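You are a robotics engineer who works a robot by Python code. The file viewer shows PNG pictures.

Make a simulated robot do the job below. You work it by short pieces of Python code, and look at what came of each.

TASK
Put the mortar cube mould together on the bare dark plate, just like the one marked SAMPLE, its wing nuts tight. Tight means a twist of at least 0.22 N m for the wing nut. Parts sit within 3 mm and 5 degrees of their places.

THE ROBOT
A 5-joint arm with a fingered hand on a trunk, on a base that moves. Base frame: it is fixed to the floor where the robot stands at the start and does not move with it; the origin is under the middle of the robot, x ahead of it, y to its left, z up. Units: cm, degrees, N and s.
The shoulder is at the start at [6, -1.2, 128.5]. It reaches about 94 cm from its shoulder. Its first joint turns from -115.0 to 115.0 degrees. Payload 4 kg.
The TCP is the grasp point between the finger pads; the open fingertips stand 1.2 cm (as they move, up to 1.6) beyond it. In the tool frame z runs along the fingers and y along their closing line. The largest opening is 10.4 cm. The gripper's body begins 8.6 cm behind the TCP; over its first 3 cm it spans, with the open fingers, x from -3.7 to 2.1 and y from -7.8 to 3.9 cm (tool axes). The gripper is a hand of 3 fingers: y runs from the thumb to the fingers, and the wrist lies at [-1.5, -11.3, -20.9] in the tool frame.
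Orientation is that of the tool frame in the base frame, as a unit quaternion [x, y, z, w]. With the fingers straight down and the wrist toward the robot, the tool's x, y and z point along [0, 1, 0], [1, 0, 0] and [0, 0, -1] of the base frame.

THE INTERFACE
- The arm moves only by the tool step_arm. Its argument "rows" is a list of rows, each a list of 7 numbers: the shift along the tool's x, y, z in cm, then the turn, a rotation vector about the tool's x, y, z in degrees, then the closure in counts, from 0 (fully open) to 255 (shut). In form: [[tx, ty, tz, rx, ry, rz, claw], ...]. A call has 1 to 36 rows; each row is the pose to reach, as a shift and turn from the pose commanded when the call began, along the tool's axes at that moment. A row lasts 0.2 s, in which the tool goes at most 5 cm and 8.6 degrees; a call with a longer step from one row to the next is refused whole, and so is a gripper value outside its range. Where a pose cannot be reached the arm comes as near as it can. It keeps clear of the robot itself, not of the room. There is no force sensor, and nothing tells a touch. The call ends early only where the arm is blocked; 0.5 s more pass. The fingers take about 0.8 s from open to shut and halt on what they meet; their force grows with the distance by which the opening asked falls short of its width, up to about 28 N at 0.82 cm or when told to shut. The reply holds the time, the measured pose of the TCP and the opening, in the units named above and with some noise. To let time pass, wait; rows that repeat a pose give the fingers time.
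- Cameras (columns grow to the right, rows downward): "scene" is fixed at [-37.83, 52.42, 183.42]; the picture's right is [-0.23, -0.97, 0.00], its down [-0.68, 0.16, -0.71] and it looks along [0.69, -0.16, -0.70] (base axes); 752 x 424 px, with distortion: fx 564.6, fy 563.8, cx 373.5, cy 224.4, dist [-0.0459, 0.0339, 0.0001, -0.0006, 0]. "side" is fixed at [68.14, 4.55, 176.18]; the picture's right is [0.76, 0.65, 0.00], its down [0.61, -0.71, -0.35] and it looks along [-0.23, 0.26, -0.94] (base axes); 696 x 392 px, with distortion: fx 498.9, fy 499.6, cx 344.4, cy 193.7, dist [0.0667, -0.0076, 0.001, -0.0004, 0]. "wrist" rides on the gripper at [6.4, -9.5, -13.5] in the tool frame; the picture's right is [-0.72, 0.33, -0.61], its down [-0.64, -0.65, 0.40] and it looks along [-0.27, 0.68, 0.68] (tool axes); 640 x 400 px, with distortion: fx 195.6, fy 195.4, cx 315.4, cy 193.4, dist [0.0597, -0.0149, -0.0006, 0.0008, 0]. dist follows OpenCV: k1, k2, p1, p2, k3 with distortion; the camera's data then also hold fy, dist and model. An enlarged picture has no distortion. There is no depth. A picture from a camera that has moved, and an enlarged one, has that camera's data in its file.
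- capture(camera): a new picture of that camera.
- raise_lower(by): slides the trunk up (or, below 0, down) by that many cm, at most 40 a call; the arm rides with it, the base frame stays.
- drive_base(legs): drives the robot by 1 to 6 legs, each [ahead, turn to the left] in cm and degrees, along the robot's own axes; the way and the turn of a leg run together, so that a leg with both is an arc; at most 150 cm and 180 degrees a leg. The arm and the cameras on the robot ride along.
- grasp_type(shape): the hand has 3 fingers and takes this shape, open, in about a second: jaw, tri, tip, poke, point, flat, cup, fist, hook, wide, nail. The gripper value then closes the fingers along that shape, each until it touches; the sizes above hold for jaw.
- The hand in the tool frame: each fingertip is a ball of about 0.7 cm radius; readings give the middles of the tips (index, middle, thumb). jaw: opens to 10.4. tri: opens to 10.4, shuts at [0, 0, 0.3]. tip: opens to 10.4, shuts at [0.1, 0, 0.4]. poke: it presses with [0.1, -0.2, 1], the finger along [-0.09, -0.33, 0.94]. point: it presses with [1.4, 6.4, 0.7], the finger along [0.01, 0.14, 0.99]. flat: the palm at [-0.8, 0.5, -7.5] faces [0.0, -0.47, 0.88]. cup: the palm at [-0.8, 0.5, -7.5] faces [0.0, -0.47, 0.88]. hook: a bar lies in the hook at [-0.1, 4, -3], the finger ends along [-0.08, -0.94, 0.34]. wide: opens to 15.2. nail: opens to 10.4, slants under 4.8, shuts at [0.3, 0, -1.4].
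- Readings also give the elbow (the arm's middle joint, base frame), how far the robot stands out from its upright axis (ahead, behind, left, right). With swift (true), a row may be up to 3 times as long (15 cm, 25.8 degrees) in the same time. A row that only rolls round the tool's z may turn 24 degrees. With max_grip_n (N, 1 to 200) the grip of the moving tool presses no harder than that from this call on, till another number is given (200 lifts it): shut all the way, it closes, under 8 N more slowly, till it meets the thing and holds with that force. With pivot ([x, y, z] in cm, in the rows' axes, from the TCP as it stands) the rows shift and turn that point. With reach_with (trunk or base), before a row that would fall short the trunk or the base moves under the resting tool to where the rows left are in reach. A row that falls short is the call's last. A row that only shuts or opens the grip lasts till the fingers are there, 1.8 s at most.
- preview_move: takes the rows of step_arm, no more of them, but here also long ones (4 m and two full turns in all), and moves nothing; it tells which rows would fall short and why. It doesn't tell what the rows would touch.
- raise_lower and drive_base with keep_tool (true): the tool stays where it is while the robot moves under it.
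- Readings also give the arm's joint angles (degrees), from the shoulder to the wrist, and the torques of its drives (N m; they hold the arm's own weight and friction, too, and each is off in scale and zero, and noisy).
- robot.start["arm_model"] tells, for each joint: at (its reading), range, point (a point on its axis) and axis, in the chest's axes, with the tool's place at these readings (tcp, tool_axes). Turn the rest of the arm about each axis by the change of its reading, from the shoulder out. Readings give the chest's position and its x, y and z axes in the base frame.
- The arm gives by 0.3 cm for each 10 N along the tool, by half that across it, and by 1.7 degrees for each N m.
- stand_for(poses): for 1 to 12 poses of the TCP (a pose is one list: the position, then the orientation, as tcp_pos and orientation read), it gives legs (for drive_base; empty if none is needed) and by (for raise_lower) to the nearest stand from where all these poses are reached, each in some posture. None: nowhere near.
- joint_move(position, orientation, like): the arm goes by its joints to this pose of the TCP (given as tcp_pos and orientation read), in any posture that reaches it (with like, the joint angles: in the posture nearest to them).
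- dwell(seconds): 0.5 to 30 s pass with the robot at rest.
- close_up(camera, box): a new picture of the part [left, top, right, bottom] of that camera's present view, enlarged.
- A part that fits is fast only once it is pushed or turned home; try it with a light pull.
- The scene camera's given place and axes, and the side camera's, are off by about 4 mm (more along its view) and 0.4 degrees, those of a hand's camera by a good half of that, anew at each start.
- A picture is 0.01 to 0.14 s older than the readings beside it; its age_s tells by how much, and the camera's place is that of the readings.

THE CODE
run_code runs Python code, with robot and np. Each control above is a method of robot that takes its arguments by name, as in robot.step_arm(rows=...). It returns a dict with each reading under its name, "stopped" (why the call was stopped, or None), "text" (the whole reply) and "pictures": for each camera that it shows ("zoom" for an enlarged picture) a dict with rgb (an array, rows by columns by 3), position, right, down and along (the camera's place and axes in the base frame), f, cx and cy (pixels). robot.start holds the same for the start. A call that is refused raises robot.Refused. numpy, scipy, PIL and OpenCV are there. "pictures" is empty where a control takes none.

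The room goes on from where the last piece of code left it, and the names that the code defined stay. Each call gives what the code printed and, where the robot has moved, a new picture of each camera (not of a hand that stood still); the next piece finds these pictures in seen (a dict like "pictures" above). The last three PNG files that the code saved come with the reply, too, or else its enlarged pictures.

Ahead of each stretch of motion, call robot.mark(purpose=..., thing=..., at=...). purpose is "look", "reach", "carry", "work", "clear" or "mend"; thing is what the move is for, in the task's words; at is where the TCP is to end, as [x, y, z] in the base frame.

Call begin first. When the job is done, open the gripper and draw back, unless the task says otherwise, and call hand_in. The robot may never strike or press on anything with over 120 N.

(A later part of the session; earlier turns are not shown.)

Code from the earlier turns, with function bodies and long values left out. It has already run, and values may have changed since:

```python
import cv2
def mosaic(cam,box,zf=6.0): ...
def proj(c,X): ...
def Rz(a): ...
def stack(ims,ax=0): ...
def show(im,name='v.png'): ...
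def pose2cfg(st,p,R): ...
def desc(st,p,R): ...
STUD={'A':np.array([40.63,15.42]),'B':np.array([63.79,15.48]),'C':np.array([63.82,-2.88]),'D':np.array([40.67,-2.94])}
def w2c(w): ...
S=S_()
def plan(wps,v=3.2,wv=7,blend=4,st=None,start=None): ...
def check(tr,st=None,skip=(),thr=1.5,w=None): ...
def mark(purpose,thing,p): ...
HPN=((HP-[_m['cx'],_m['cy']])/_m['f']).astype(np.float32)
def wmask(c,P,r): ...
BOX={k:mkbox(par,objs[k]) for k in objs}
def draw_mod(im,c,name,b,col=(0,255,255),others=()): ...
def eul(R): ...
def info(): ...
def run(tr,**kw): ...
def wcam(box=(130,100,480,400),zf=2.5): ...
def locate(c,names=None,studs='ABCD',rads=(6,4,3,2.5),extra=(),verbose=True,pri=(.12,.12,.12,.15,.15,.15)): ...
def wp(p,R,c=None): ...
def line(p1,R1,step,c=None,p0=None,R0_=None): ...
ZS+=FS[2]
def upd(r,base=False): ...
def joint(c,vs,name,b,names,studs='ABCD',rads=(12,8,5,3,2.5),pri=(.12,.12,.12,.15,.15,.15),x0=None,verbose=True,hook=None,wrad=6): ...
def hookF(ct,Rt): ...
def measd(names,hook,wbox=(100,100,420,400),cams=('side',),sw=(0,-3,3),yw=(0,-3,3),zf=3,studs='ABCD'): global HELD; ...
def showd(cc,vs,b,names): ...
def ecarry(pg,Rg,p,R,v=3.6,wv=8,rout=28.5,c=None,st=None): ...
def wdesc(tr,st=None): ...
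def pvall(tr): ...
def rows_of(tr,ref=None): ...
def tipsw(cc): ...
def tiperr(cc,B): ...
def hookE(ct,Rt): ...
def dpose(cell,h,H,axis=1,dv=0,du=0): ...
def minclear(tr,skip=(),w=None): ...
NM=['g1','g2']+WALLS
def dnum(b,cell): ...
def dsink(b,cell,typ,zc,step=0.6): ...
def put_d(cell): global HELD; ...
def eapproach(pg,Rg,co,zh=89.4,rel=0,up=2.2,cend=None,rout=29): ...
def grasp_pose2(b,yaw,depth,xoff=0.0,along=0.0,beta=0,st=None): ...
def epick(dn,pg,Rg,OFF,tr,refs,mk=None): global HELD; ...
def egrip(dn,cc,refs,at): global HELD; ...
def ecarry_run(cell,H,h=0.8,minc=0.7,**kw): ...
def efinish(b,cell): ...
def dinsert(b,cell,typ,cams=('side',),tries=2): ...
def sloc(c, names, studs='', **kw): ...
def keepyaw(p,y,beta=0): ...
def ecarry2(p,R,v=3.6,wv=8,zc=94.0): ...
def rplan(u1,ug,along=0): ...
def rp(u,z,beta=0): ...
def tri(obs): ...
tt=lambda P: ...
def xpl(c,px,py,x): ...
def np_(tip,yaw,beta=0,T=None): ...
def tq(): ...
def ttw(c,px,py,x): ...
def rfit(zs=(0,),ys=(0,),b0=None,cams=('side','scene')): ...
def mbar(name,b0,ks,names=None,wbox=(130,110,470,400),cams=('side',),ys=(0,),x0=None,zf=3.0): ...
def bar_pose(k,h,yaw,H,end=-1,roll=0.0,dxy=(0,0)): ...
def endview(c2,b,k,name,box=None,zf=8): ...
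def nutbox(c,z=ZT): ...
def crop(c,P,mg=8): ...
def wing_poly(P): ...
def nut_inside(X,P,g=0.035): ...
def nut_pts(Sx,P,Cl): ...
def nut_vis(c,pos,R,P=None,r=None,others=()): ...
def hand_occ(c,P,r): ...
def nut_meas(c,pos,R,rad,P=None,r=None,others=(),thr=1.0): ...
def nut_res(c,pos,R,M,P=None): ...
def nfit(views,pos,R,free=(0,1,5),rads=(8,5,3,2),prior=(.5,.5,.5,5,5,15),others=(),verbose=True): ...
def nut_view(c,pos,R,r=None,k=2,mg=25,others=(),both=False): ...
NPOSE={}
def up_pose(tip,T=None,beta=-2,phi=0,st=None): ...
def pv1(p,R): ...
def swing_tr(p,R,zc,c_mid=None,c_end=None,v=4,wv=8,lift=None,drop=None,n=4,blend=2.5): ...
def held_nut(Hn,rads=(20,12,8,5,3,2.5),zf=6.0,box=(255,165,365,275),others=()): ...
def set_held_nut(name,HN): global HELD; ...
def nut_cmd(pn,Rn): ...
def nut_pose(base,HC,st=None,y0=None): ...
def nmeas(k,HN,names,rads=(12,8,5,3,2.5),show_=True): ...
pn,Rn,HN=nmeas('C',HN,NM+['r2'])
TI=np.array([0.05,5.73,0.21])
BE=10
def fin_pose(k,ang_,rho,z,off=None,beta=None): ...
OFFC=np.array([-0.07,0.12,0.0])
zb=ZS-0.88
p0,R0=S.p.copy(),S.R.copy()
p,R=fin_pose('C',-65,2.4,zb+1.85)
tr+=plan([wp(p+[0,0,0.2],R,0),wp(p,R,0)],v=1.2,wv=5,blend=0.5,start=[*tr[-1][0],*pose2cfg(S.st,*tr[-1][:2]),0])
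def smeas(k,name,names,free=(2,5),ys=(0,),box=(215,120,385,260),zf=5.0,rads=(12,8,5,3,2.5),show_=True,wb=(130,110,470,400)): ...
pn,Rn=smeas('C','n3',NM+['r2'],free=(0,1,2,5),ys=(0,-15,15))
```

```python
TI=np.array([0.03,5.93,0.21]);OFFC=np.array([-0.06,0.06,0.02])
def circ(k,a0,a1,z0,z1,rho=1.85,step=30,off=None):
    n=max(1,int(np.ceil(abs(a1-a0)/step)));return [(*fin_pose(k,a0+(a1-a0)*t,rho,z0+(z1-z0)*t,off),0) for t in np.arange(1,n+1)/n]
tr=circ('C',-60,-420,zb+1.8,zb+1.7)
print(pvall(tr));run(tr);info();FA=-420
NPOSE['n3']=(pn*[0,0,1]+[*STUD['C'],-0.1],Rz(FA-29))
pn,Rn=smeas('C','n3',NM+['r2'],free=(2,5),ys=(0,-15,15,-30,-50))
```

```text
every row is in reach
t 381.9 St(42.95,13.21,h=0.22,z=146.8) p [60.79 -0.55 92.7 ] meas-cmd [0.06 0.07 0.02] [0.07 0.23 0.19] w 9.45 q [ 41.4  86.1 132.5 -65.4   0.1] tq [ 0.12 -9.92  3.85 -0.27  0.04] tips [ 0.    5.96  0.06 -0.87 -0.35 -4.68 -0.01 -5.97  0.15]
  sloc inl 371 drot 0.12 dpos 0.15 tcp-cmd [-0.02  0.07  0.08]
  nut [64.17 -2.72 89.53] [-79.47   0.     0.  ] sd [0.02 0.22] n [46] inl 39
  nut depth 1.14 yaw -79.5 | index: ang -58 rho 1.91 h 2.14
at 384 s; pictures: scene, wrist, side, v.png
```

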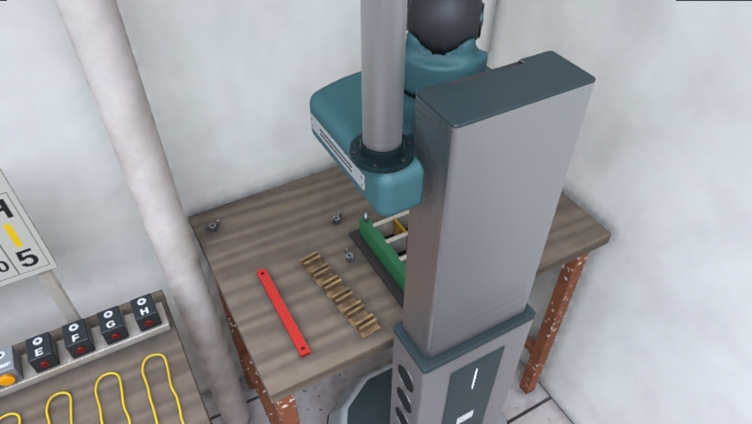

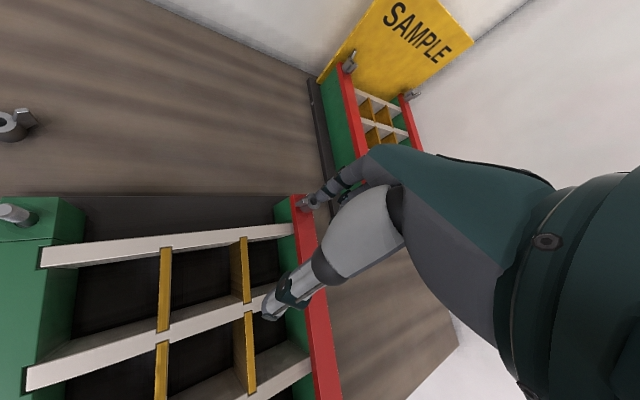

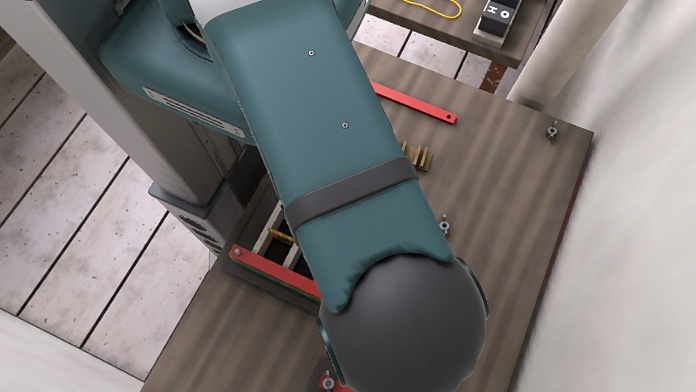

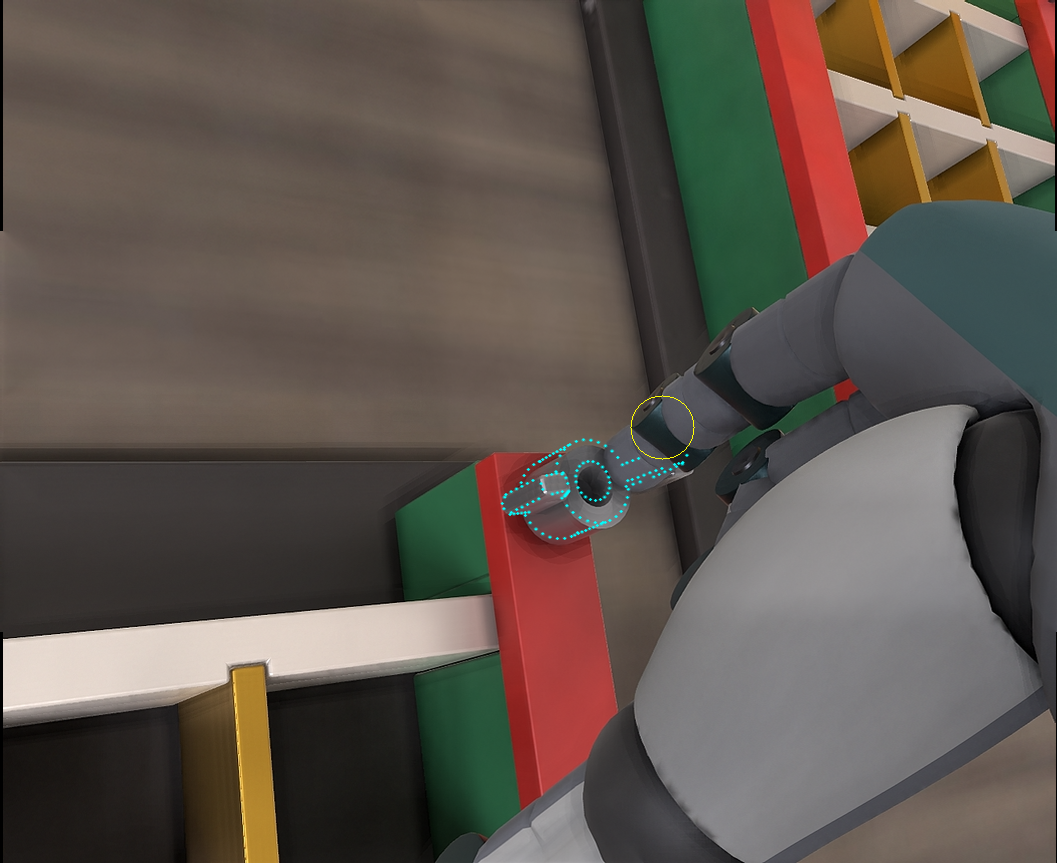

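```python
r=robot.dwell(seconds=0.5);upd(r);info()
pn,Rn=smeas('C','n3',NM+['r2'],free=(0,1,2,5),ys=(0,10,-10),box=(275,160,365,240),zf=8)
```

```text
t 386.8 St(42.96,13.16,h=0.22,z=146.8) p [60.79 -0.55 92.7 ] meas-cmd [ 0.03  0.   -0.02] [ 0.06 -0.14  0.27] w 9.54 q [ 41.4  86.1 132.4 -65.6   0.2] tq [ 0.01 -7.93  6.44  0.52  0.04] tips [ 0.09  4.98  0.49 -0.87 -0.35 -4.68 -0.01 -5.97  0.15]
  sloc inl 366 drot 0.11 dpos 0.23 tcp-cmd [0.09 0.02 0.1 ]
  nut [64.15 -2.76 89.6 ] [-84.1   0.    0. ] sd [0.01 0.03 0.05 0.16] n [81] inl 74
  nut depth 1.07 yaw -84.1 | index: ang -65 rho 0.96 h 1.85
at 389 s; pictures: scene, wrist, side, v.png
```

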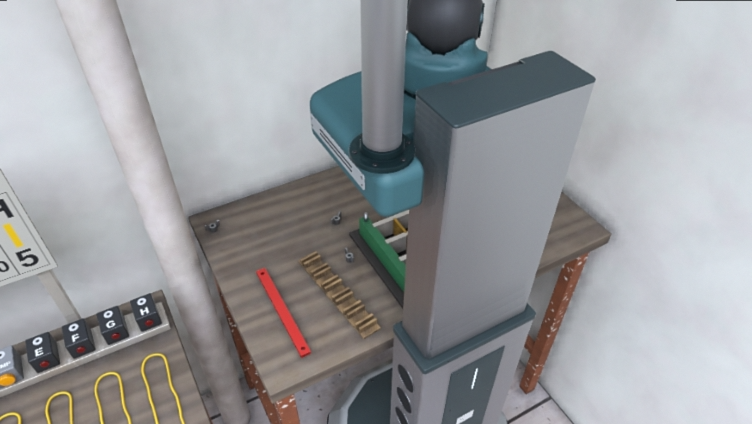

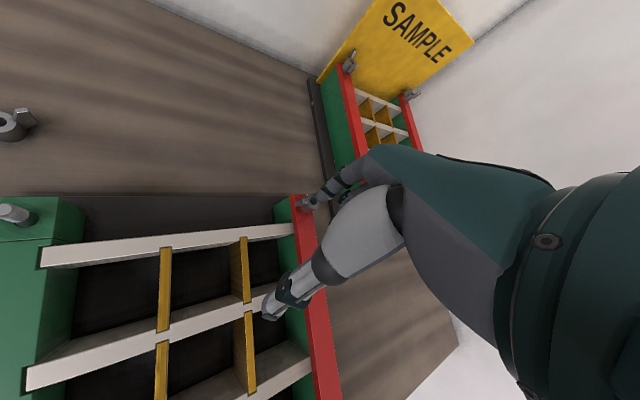

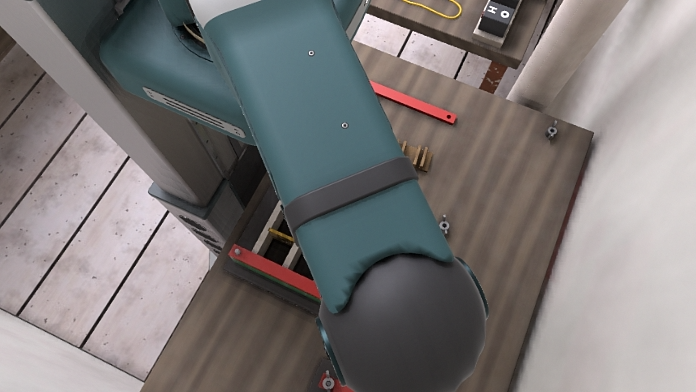

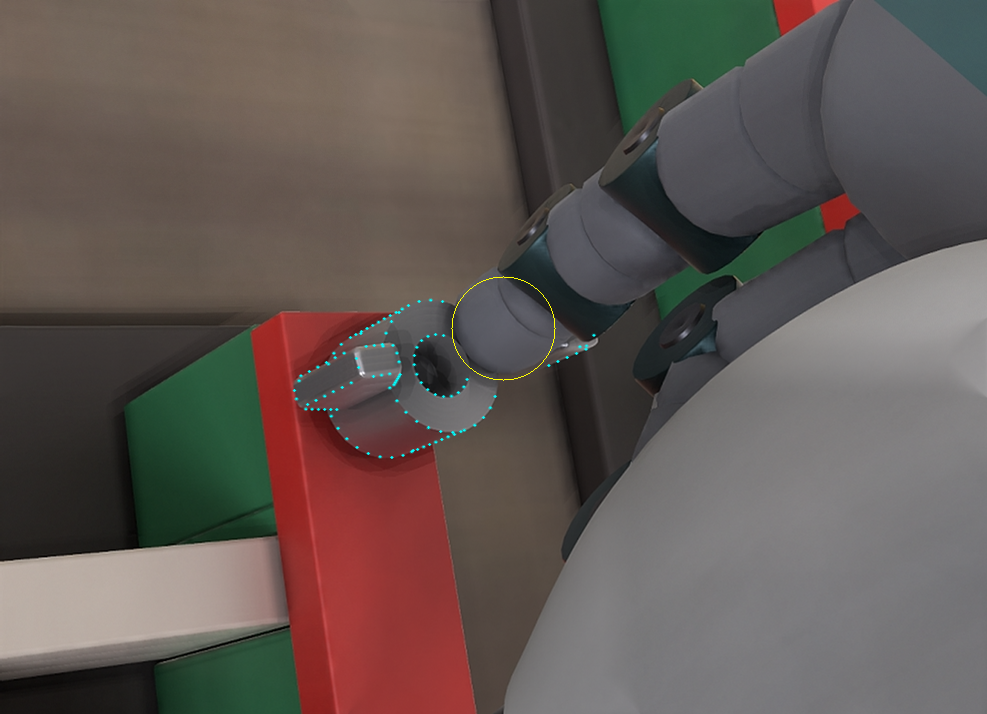

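```python
for i in range(2):
    r=robot.dwell(seconds=0.5);upd(r);info()
print(r['text'])
ims=[mosaic('wrist',[290,170,350,215],10)['rgb'] for i in range(2)]
show(stack(ims,1))
c=smeas.c
for nm,px,py in(('dip',535,232),('pip',645,138)):
    for x in(0.9,1.0): print(nm,x,ttw(c,px,py,x))
```

```text
t 391.7 St(42.98,13.11,h=0.22,z=146.8) p [60.79 -0.55 92.7 ] meas-cmd [ 0.03  0.01 -0.02] [ 0.06 -0.14  0.27] w 9.53 q [ 41.3  86.1 132.4 -65.6   0.2] tq [-0.25 -7.99  6.22  0.48  0.03] tips [-0.03  4.95  0.36 -0.87 -0.35 -4.68 -0.01 -5.97  0.15]
t 392.2 St(42.99,13.07,h=0.22,z=146.8) p [60.79 -0.55 92.7 ] meas-cmd [0.01 0.02 0.01] [ 0.06 -0.14  0.27] w 9.78 q [ 41.4  86.1 132.5 -65.6   0.2] tq [ 0.14 -7.96  6.22  0.49  0.02] tips [ 0.14  5.05  0.51 -0.87 -0.35 -4.68 -0.01 -5.97  0.15]
time_s: 392.2
tcp_pos: [58.73, 15.73, 92.71]
orientation: [0.844, 0.53, -0.045, -0.074]
grip_width: 9.78
shape: nail
fingertips: [[0.14, 5.05, 0.51], [-0.87, -0.35, -4.68], [-0.01, -5.97, 0.15]]
joint angles: [41.4, 86.1, 0.0, 132.5, 0.0, -65.6, 0.2]
joint torques: [0.14, -7.96, -0.19, 6.22, -0.04, 0.49, 0.02]
elbow: [68.48, 9.52, 145.47]
trunk travel left (down, up): [-98.1, 0.9]
robot x, y, heading: [32.0, 22.43, 15.7]
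stands out: [40.0, 28.6, 32.6, 32.6]
chest position: [32.21, 22.38, 146.84]
chest axes: [[0.9626, 0.2709, -0.0003], [-0.2709, 0.9626, 0.0002], [0.0004, -0.0001, 1.0]]
dip 0.9 [ 0.9   5.19 -0.96]
dip 1.0 [ 1.    4.92 -1.18]
pip 0.9 [ 0.9   5.74 -2.77]
pip 1.0 [ 1.    5.47 -2.96]
at 393 s; pictures: scene, wrist, side, v.png
```

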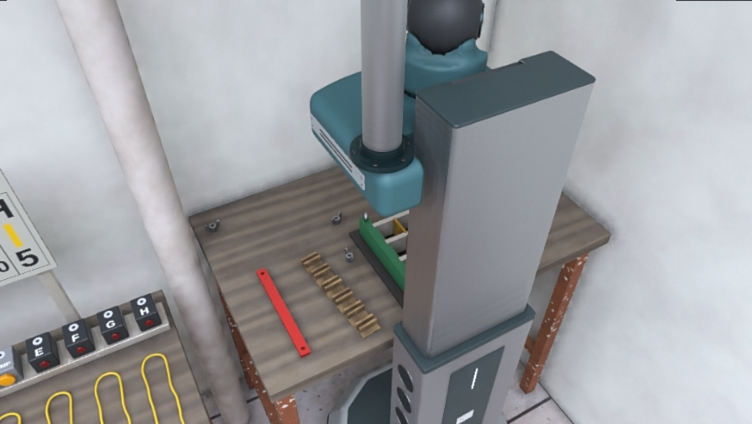

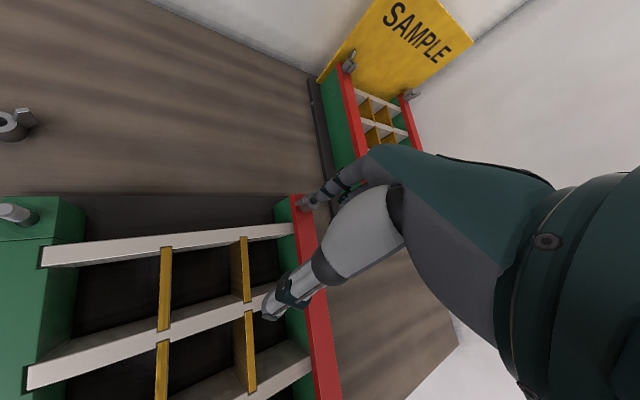

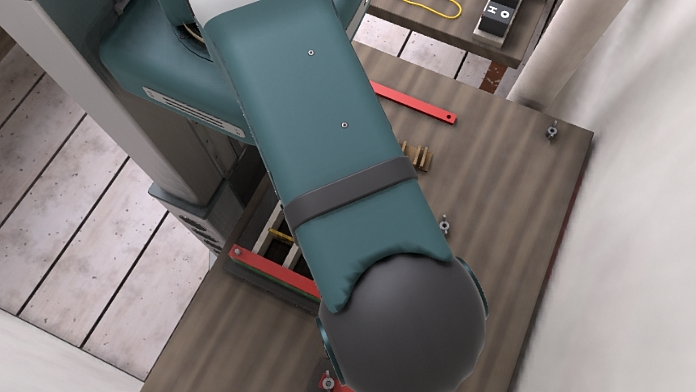

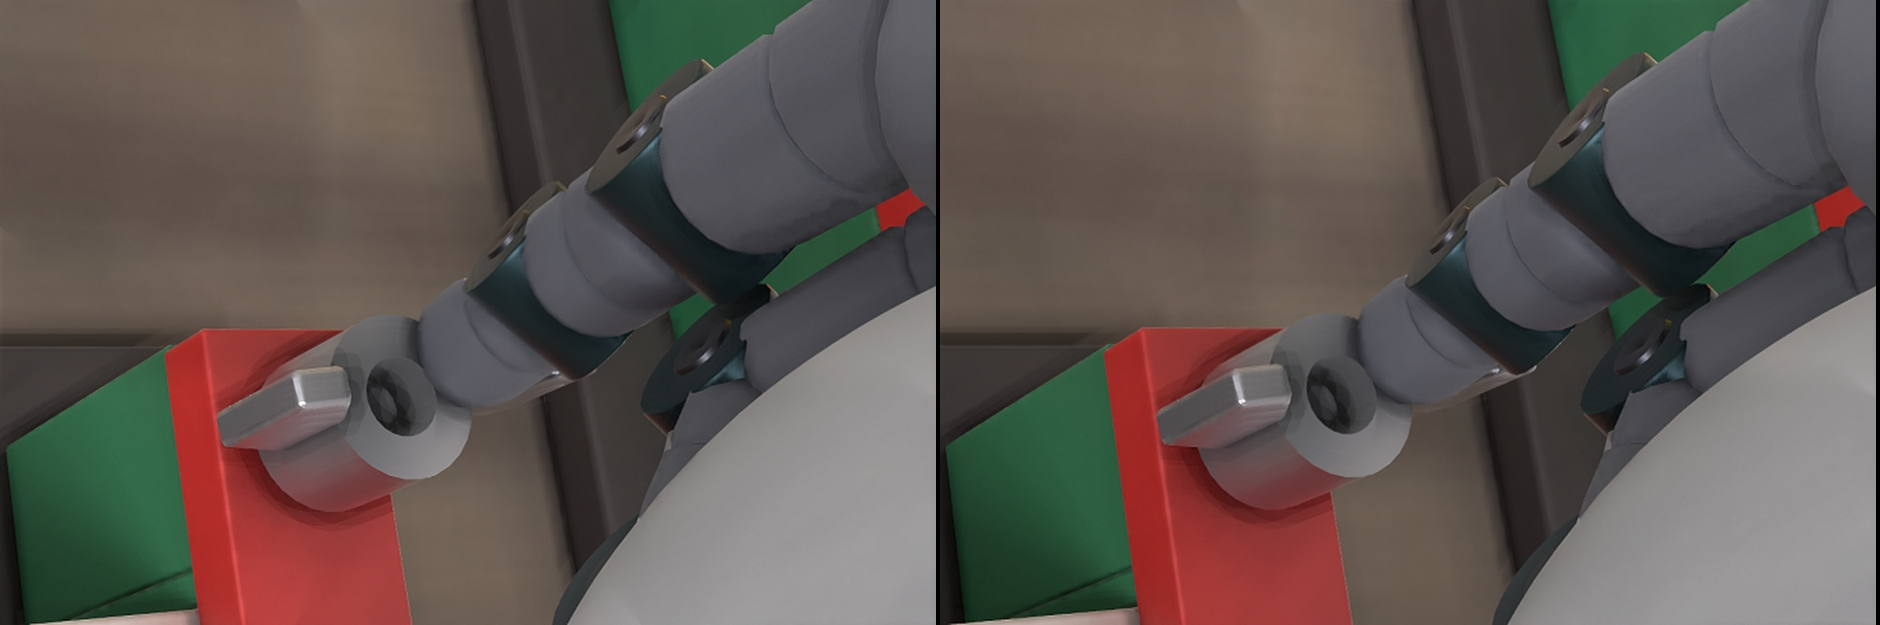

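```python
mark('mend','wing nut',S.p+[0,0,2.5])
rad=S.R[:,1]*[1,1,0];rad/=np.linalg.norm(rad);tan=np.array([-rad[1],rad[0],0])
run(line(S.p+[0,0,0.6]+0.25*rad+0.3*tan,S.R,0.25));info()
show(mosaic('wrist',[290,170,350,215],10)['rgb'])
```

```text
t 394.0 St(43.00,13.02,h=0.22,z=146.8) p [61.17 -0.49 93.3 ] meas-cmd [ 0.06 -0.03 -0.06] [-0.01  0.26  0.14] w 9.15 q [ 40.8  84.9 133.1 -64.9   0.7] tq [ -0.16 -10.16   3.19  -0.55   0.1 ] tips [-0.01  4.67  0.45 -0.87 -0.35 -4.68 -0.01 -5.97  0.15]
at 394 s; pictures: scene, wrist, side, v.png
```

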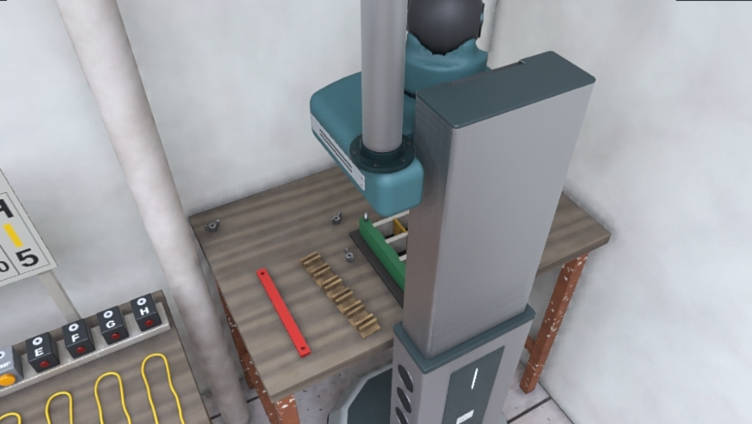

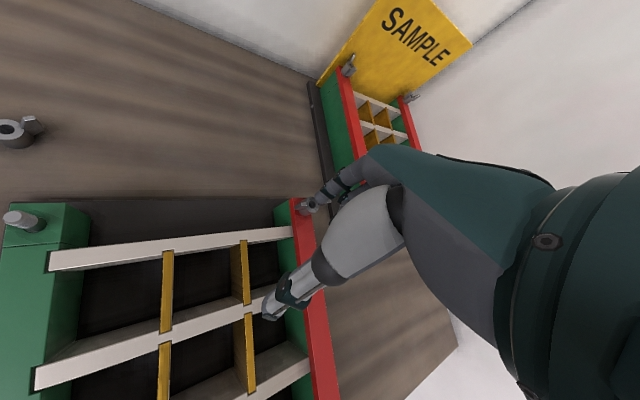

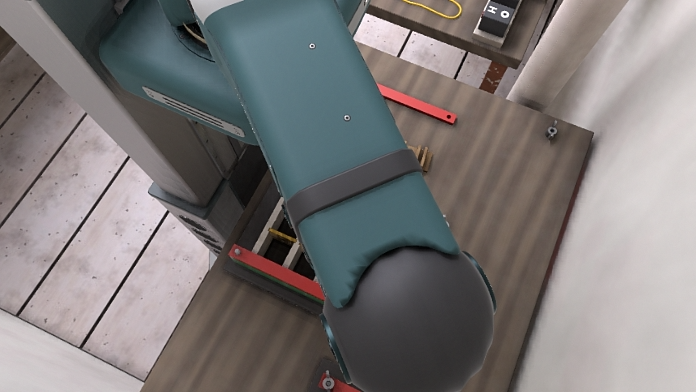

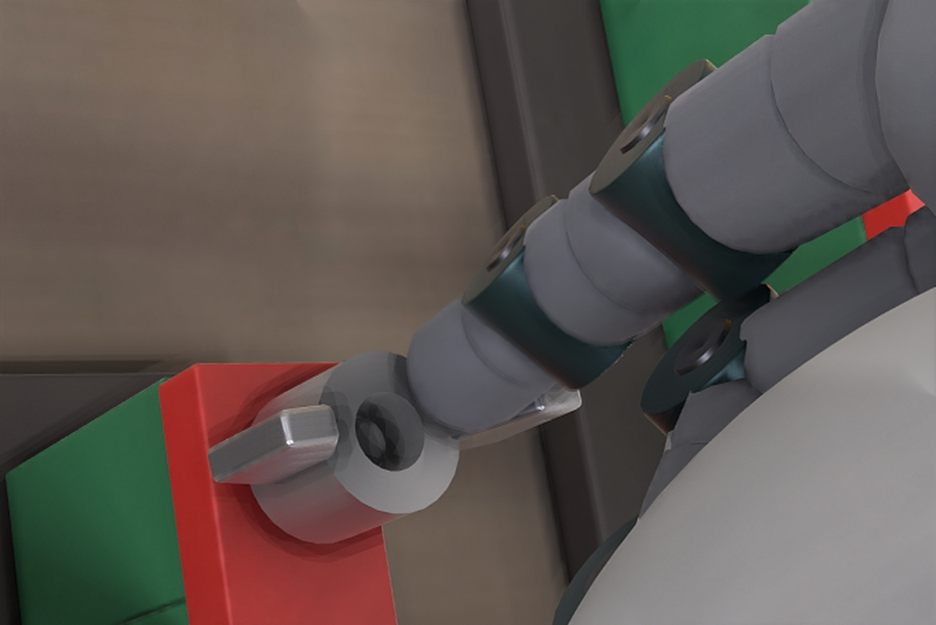

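```python
TI=np.array([0.15,0.0,0.35]);BE=-8
p,R=fin_pose('C',-35,1.85,94.0)
tr=plan([wp(S.p+[0,0,1.8],S.R,0),wp(p+[0,0,1.0],R,0)],v=1.8,wv=6,blend=1.0);print(len(tr),pvall(tr),desc(S.st,p,R),check(tr))
run(tr);r=robot.grasp_type(shape='poke');upd(r);S.c=0;info()
NPOSE['n3']=(np.array([*STUD['C'],89.58]),Rz(-84))
pn,Rn=smeas('C','n3',NM+['r2'],free=(0,1,2,5),ys=(0,10,-10),box=(225,150,385,300),zf=5)
```

```text
6 rows q [ 40.  83. 132. -85.  -0.] [ 41.  88. 136. -65.   1.] OK {}
6 every row is in reach al 45 ro -0 q [ 40.  90. 130. -85.  -0.] wrist [ 53.8   4.  113.5] wrad 14.1 err 0.00 True
t 397.8 St(43.00,12.98,h=0.22,z=146.8) p [65.61 -3.92 95.33] meas-cmd [-0.12  0.02 -0.12] [-0.07  0.07 -0.01] w 0.0 q [ 40.1  88.5 131.4 -84.8   0.1] tq [-0.57 -9.96  3.54 -0.68  0.14] tips [ 0.11  0.59  0.51 -0.92 -0.23 -4.07  1.11  0.12 -3.96]
  sloc inl 155 drot 0.73 dpos 0.22 tcp-cmd [-0.08  0.02 -0.05]
  nut [64.14 -2.7  89.72] [-84.55   0.     0.  ] sd [0.01 0.04 0.06 0.17] n [114] inl 107
  nut depth 0.94 yaw -84.6 | index: ang -38 rho 2.49 h 5.14
at 398 s; pictures: scene, wrist, side, v.png
```

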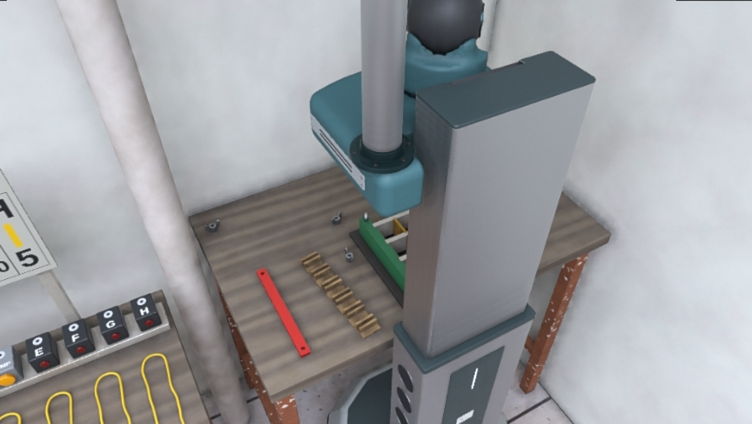

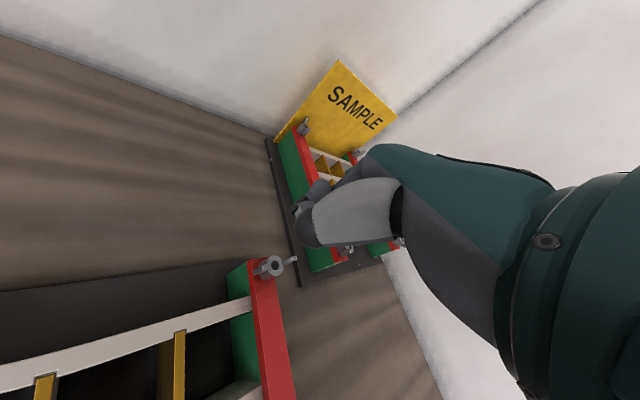

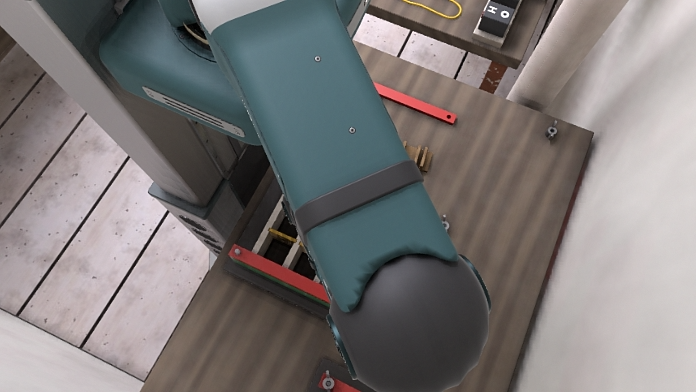

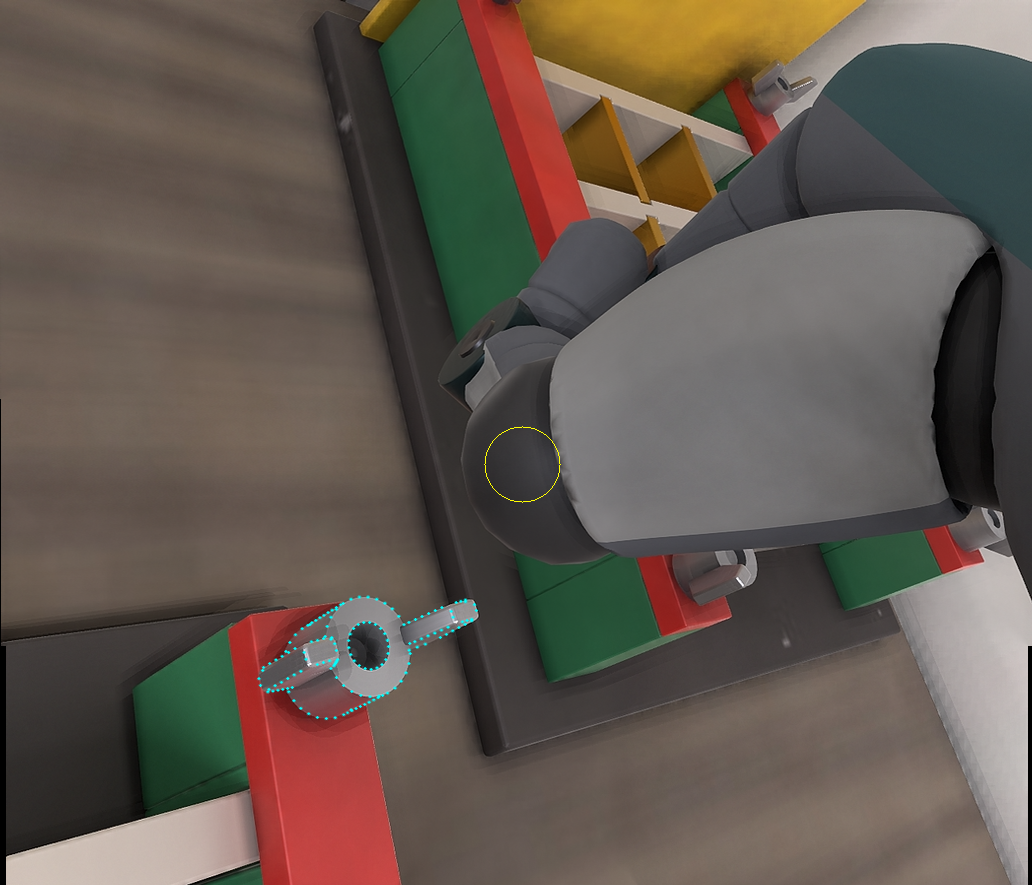

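```python
mark('work','wing nut',fin_pose('C',-35,1.85,91.5)[0])
p,R=fin_pose('C',-30,1.85,92.9);run(line(p,R,1.0));info()
def lmeas(k,name,names,ys=(0,),box=(235,170,355,300),zf=5.5,free=(2,5),show_=True,rads=(10,6,4,2.5)):
    cb=wcam((130,110,470,400),3.0);cc=sloc(cb,names,'')
    c=wcam(box,zf);d=cc['tR']@c['tR'].T
    c['R']=c['R']@d.T;c['C']=cc['tp']+d@(c['C']-c['tp']);c['tp'],c['tR']=cc['tp'],cc['tR']
    nb=[(NPOSE[name][0]+[0,0,1.2],np.eye(3),(3,3,2.4))]
    c=locate(c,names=names,studs='',rads=(5,3,2.5),extra=nb,verbose=False,pri=(.03,.03,.03,.05,.05,.05))
    best=None
    for y in ys:
        ps=nfit([(c,c['r'])],NPOSE[name][0],Rz(y)@NPOSE[name][1],free=free,rads=rads,verbose=False,prior=(.05,.05,.5,5,5,15))
        if best is None or nfit.inl>best[0]: best=(nfit.inl,ps)
    pn,Rn=nfit([(c,c['r'])],*best[1],free=free,rads=(3,2.5),prior=(.05,.05,.5,5,5,15));lmeas.c=c
    t=tipsw(c)[0];d=t-pn;print('  nut depth %.2f yaw %.1f | index: ang %.0f rho %.2f h %.2f'%(ZS-pn[2],eul(Rn)[0],np.degrees(np.arctan2(d[1],d[0])),np.hypot(*d[:2]),d[2]))
    if show_:
        im=c['rgb'].copy()
        for q_ in proj(c,nut_vis(c,pn,Rn,None,c['r'])[1]): cv2.circle(im,tuple(np.round(q_*16).astype(int)),14,(0,255,255),-1,cv2.LINE_AA,4)
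        draw_mod(im,c,names[-1],BOX[names[-1]],(255,0,255))
        q_=proj(c,t[None])[0];rr=0.7*np.linalg.norm(proj(c,(t+c['R'][0]*0.1)[None])[0]-q_)/0.1;cv2.circle(im,tuple(q_.astype(int)),int(rr),(255,255,0),1);show(np.hstack([c['rgb'],im]))
    return pn,Rn
# outline of the folded thumb, as rays of the wrist camera
c=smeas.c;poly=np.array([[436,385],[462,335],[520,295],[570,220],[620,215],[660,250],[800,110],[1030,110],[1030,510],[950,535],[620,562],[560,570],[490,540],[458,470],[462,415]],float)
HPK=np.c_[(poly[:,0]-c['cx'])/c['f'],(poly[:,1]-c['cy'])/c['fy']].astype(np.float32)
_hand_occ0=hand_occ
def hand_occ(c,P,r):
    if r.get('shape')!='poke': return _hand_occ0(c,P,r)
    Y=(P-c['C'])@c['R'].T;q=Y[:,:2]/Y[:,2:]
    return np.array([cv2.pointPolygonTest(HPN,(float(a),float(b)),False)>=0 or cv2.pointPolygonTest(HPK,(float(a),float(b)),True)>-0.004 for a,b in q],bool)
_wmask0=wmask
def wmask(c,P,r): return _wmask0(c,P,r) if r.get('shape')!='poke' else hand_occ(c,P,r)
NPOSE['n3']=(np.array([*STUD['C'],89.7]),Rz(-84.5))
pn,Rn=lmeas('C','n3',NM+['r2'])
```

```text
t 398.9 St(42.99,12.99,h=0.22,z=146.8) p [65.69 -3.79 93.23] meas-cmd [-0.11  0.16 -0.07] [ 0.09 -0.09 -0.03] w 0.0 q [ 39.7  91.8 127.9 -84.6   0. ] tq [-0.68 -9.65  3.51 -0.86  0.19] tips [ 0.23  0.08  0.29 -0.9  -0.42 -4.65  0.57 -0.24 -4.11]
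  sloc inl 145 drot 0.64 dpos 0.20 tcp-cmd [-0.08  0.11  0.02]
  nut [64.17 -2.72 89.72] [-84.5   0.    0. ] sd [0.01 0.12] n [97] inl 92
  nut depth 0.94 yaw -84.5 | index: ang -24 rho 1.86 h 3.39
at 399 s; pictures: scene, wrist, side, v.png
```

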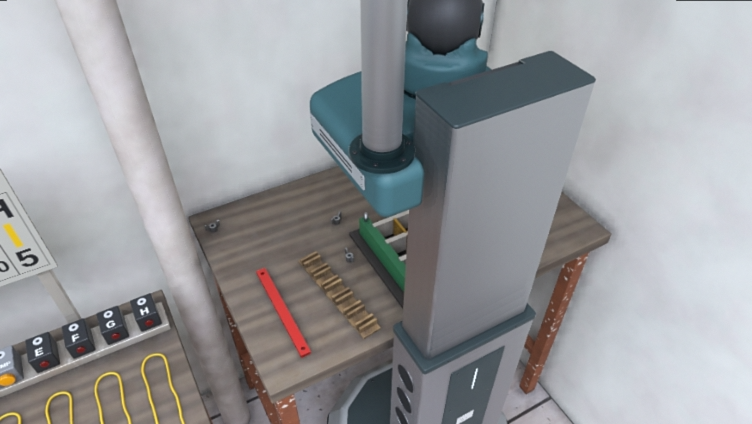

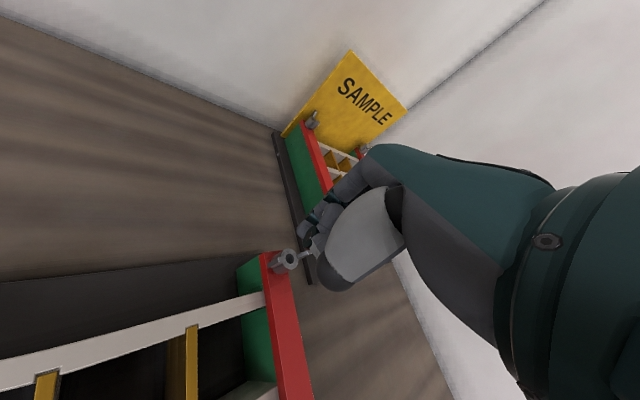

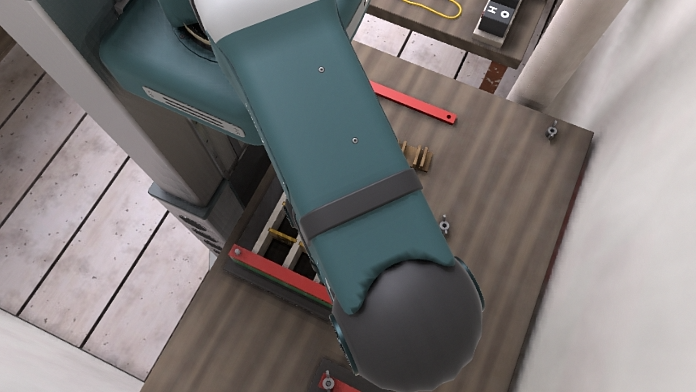

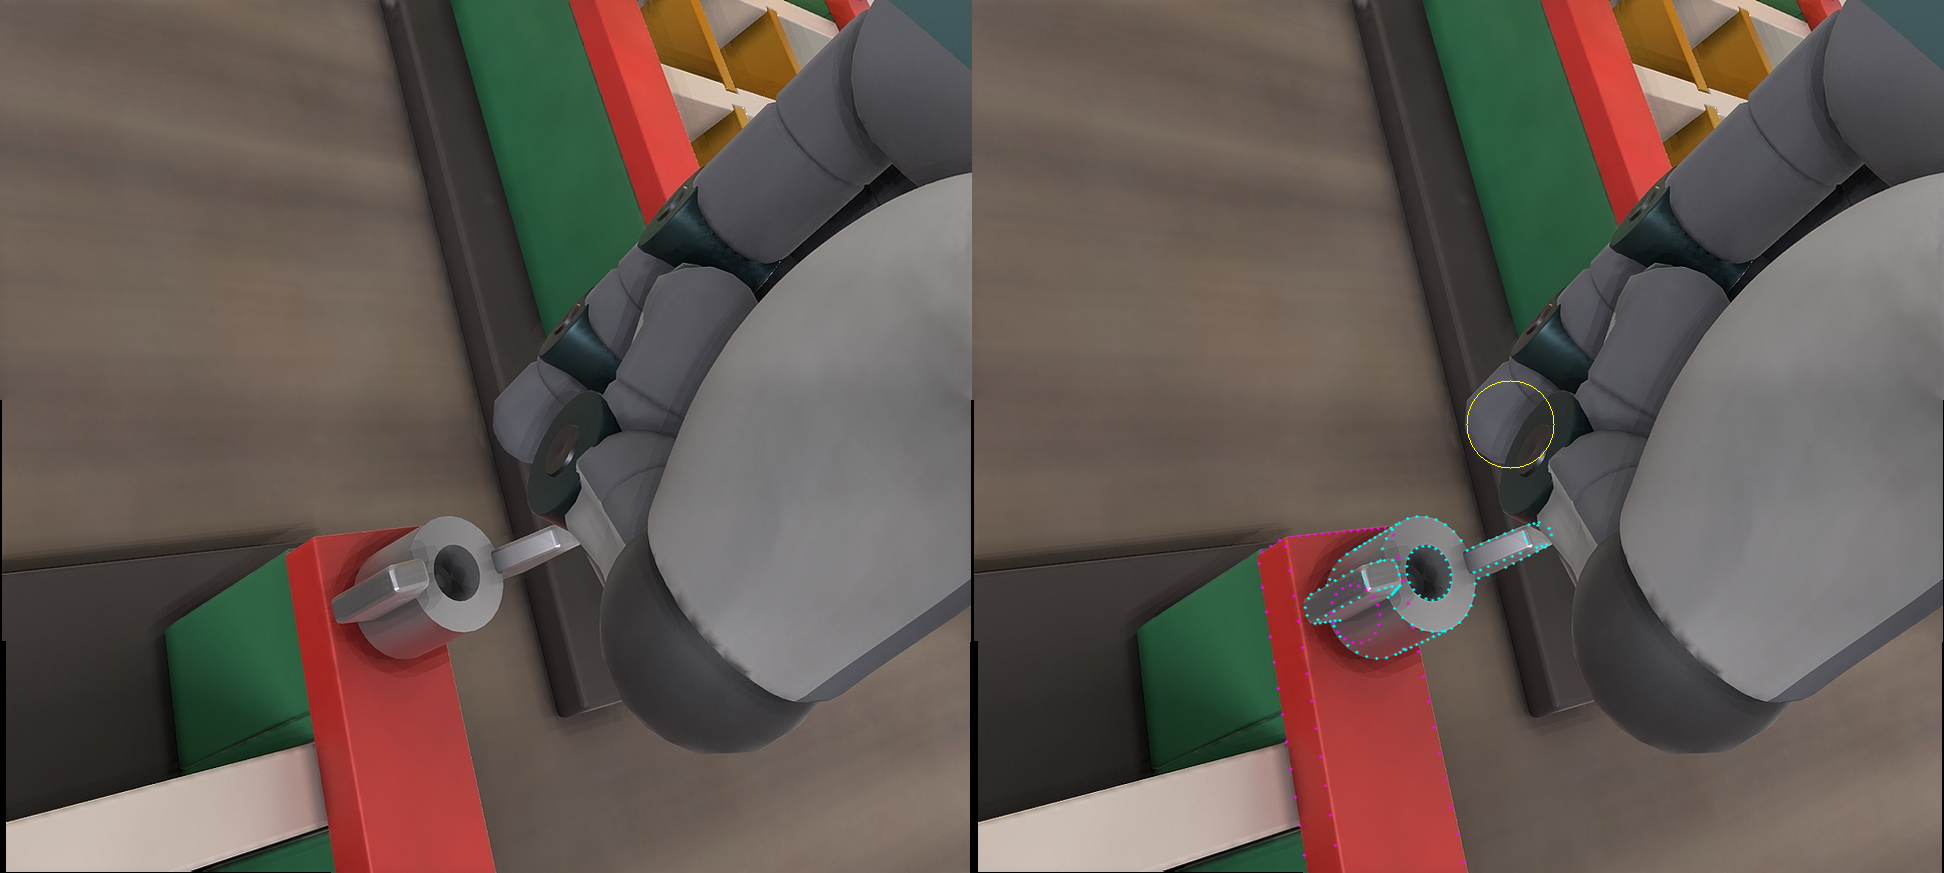

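```python
c=lmeas.c;poly=np.array([[492,430],[497,398],[538,355],[580,298],[640,235],[690,180],[860,5],[970,5],[970,600],[815,712],[770,745],[710,757],[640,725],[600,650],[602,585],[565,525],[525,505],[525,465]],float)
HPK=np.c_[(poly[:,0]-c['cx'])/c['f'],(poly[:,1]-c['cy'])/c['fy']].astype(np.float32)
TI=np.array([0.26,0.08,0.29]);OFFC=np.array([-0.07,0.07,0.02])
zb=89.72
tr=[(*fin_pose('C',-30,1.85,z),0) for z in(92.2,91.55)]+circ('C',-30,-420,zb+1.72,zb+1.6)
print(pvall(tr));run(tr);info();FA=-420
NPOSE['n3']=(np.array([*STUD['C'],zb-0.12]),Rz(FA-27))
pn,Rn=lmeas('C','n3',NM+['r2'],ys=(0,-15,15,-30,-50))
```

```text
every row is in reach
t 402.4 St(42.99,12.99,h=0.22,z=146.8) p [64.9  -4.5  91.58] meas-cmd [-0.03  0.04 -0.04] [ 0.12  0.13 -0.2 ] w 0.0 q [ 42.   94.4 125.  -84.3   0. ] tq [ 0.23 -9.36  3.57 -0.75  0.02] tips [ 0.23  0.08  0.29 -0.9  -0.42 -4.65  0.57 -0.24 -4.11]
  sloc inl 145 drot 0.73 dpos 0.17 tcp-cmd [-0.02  0.07 -0.  ]
  nut [64.17 -2.72 89.56] [-78.28   0.     0.  ] sd [0.01 0.19] n [68] inl 41
  nut depth 1.10 yaw -78.3 | index: ang -60 rho 1.87 h 1.77
at 402 s; pictures: scene, wrist, side, v.png
```

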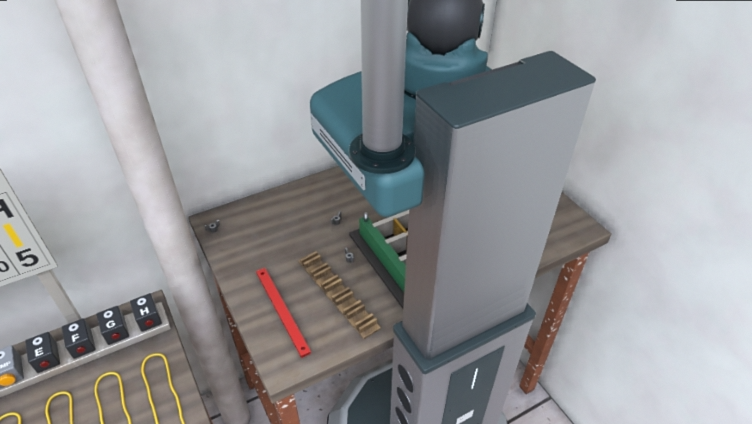

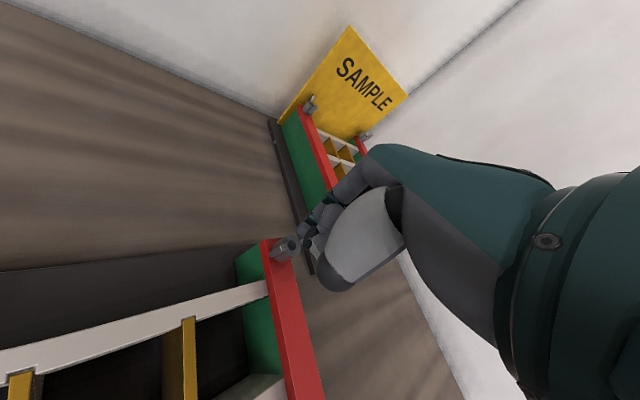

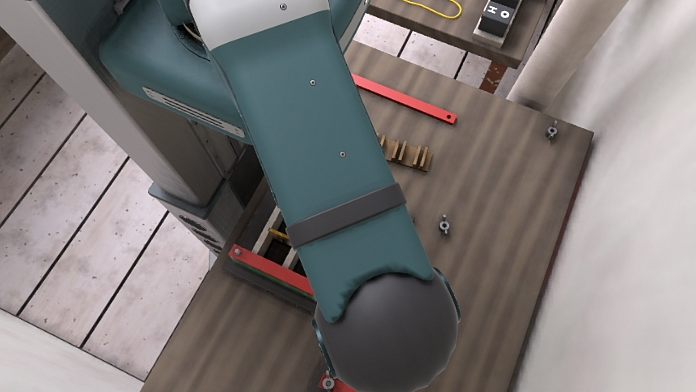

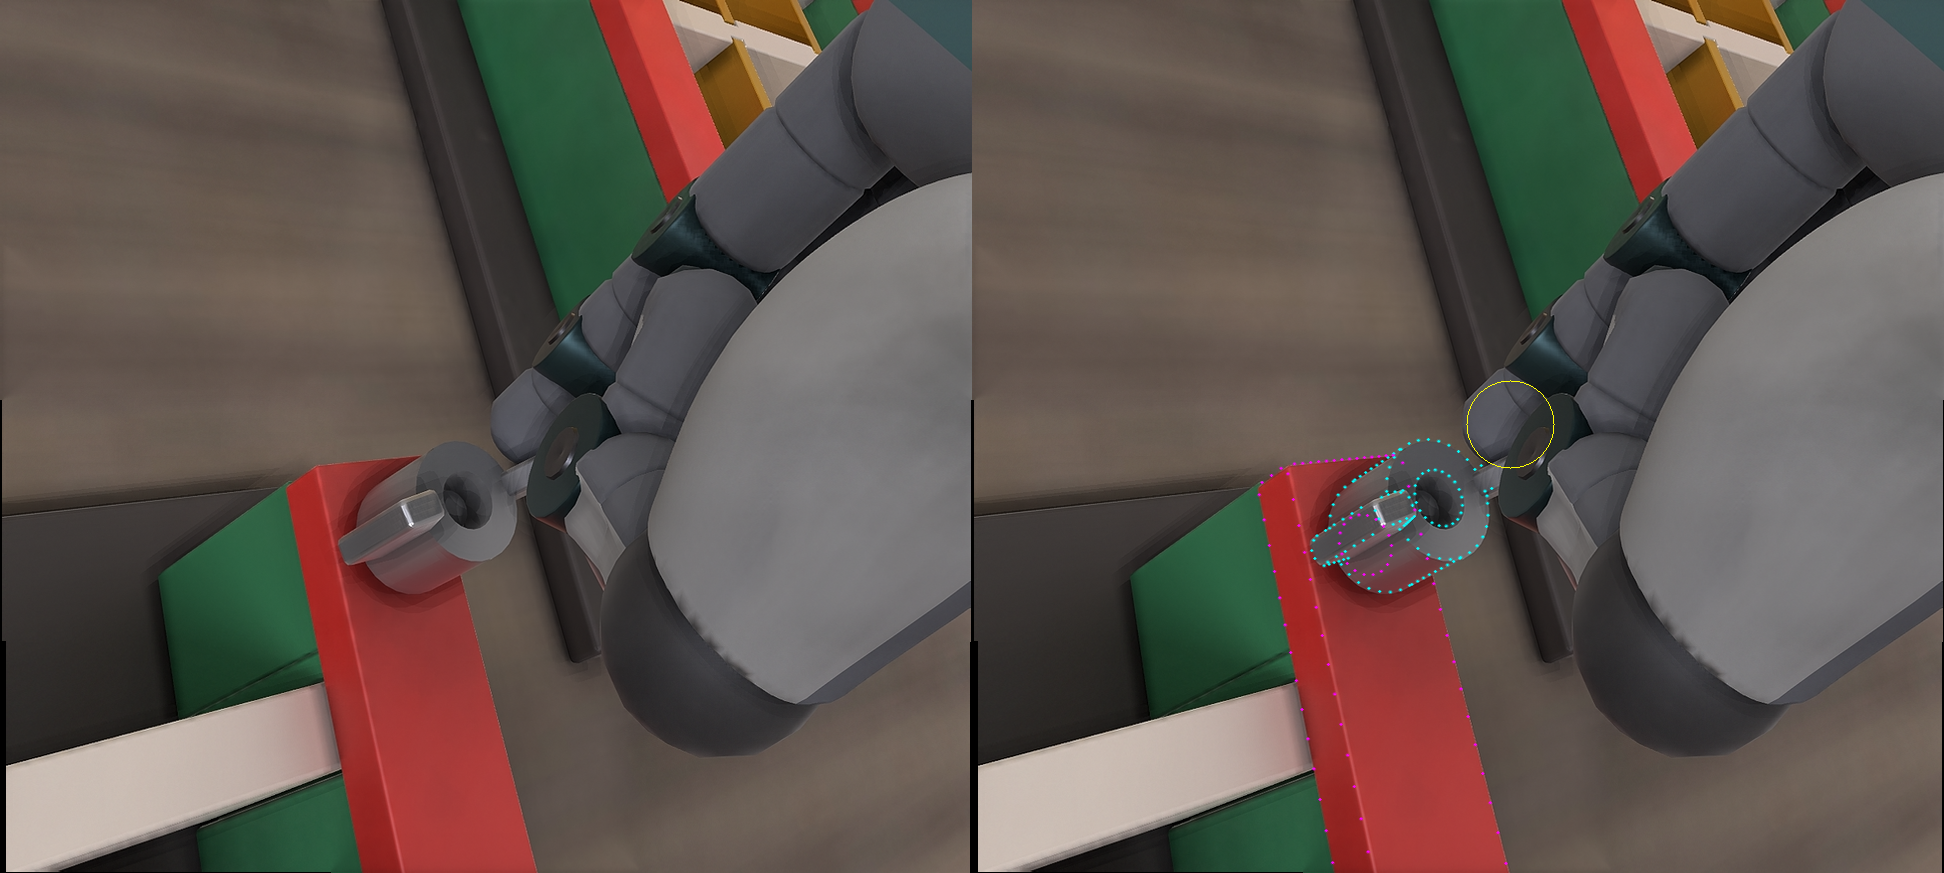

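```python
zb=pn[2]
tr=circ('C',FA,FA-720,zb+1.72,zb+1.45);run(tr);info();FA-=720
NPOSE['n3']=(np.array([*STUD['C'],zb-0.27]),Rz(FA-19))
pn,Rn=lmeas('C','n3',NM+['r2'],ys=(0,-8,8,-20),free=(0,1,2,5))
```

```text
t 407.7 St(42.98,13.00,h=0.22,z=146.8) p [64.9  -4.5  91.26] meas-cmd [0.11 0.08 0.17] [ 0.04 -0.01 -0.2 ] w 0.0 q [ 42.   94.7 124.5 -84.2   0. ] tq [ 0.2  -9.35  2.92 -0.69  0.08] tips [ 0.11  0.06  0.3  -0.9  -0.42 -4.65  0.57 -0.24 -4.11]
  sloc inl 142 drot 0.75 dpos 0.07 tcp-cmd [-0.    0.06  0.13]
  nut [64.12 -2.7  89.33] [-69.11   0.     0.  ] sd [0.01 0.03 0.03 0.18] n [75] inl 67
  nut depth 1.33 yaw -69.1 | index: ang -62 rho 1.96 h 1.77
at 408 s; pictures: scene, wrist, side, v.png
```

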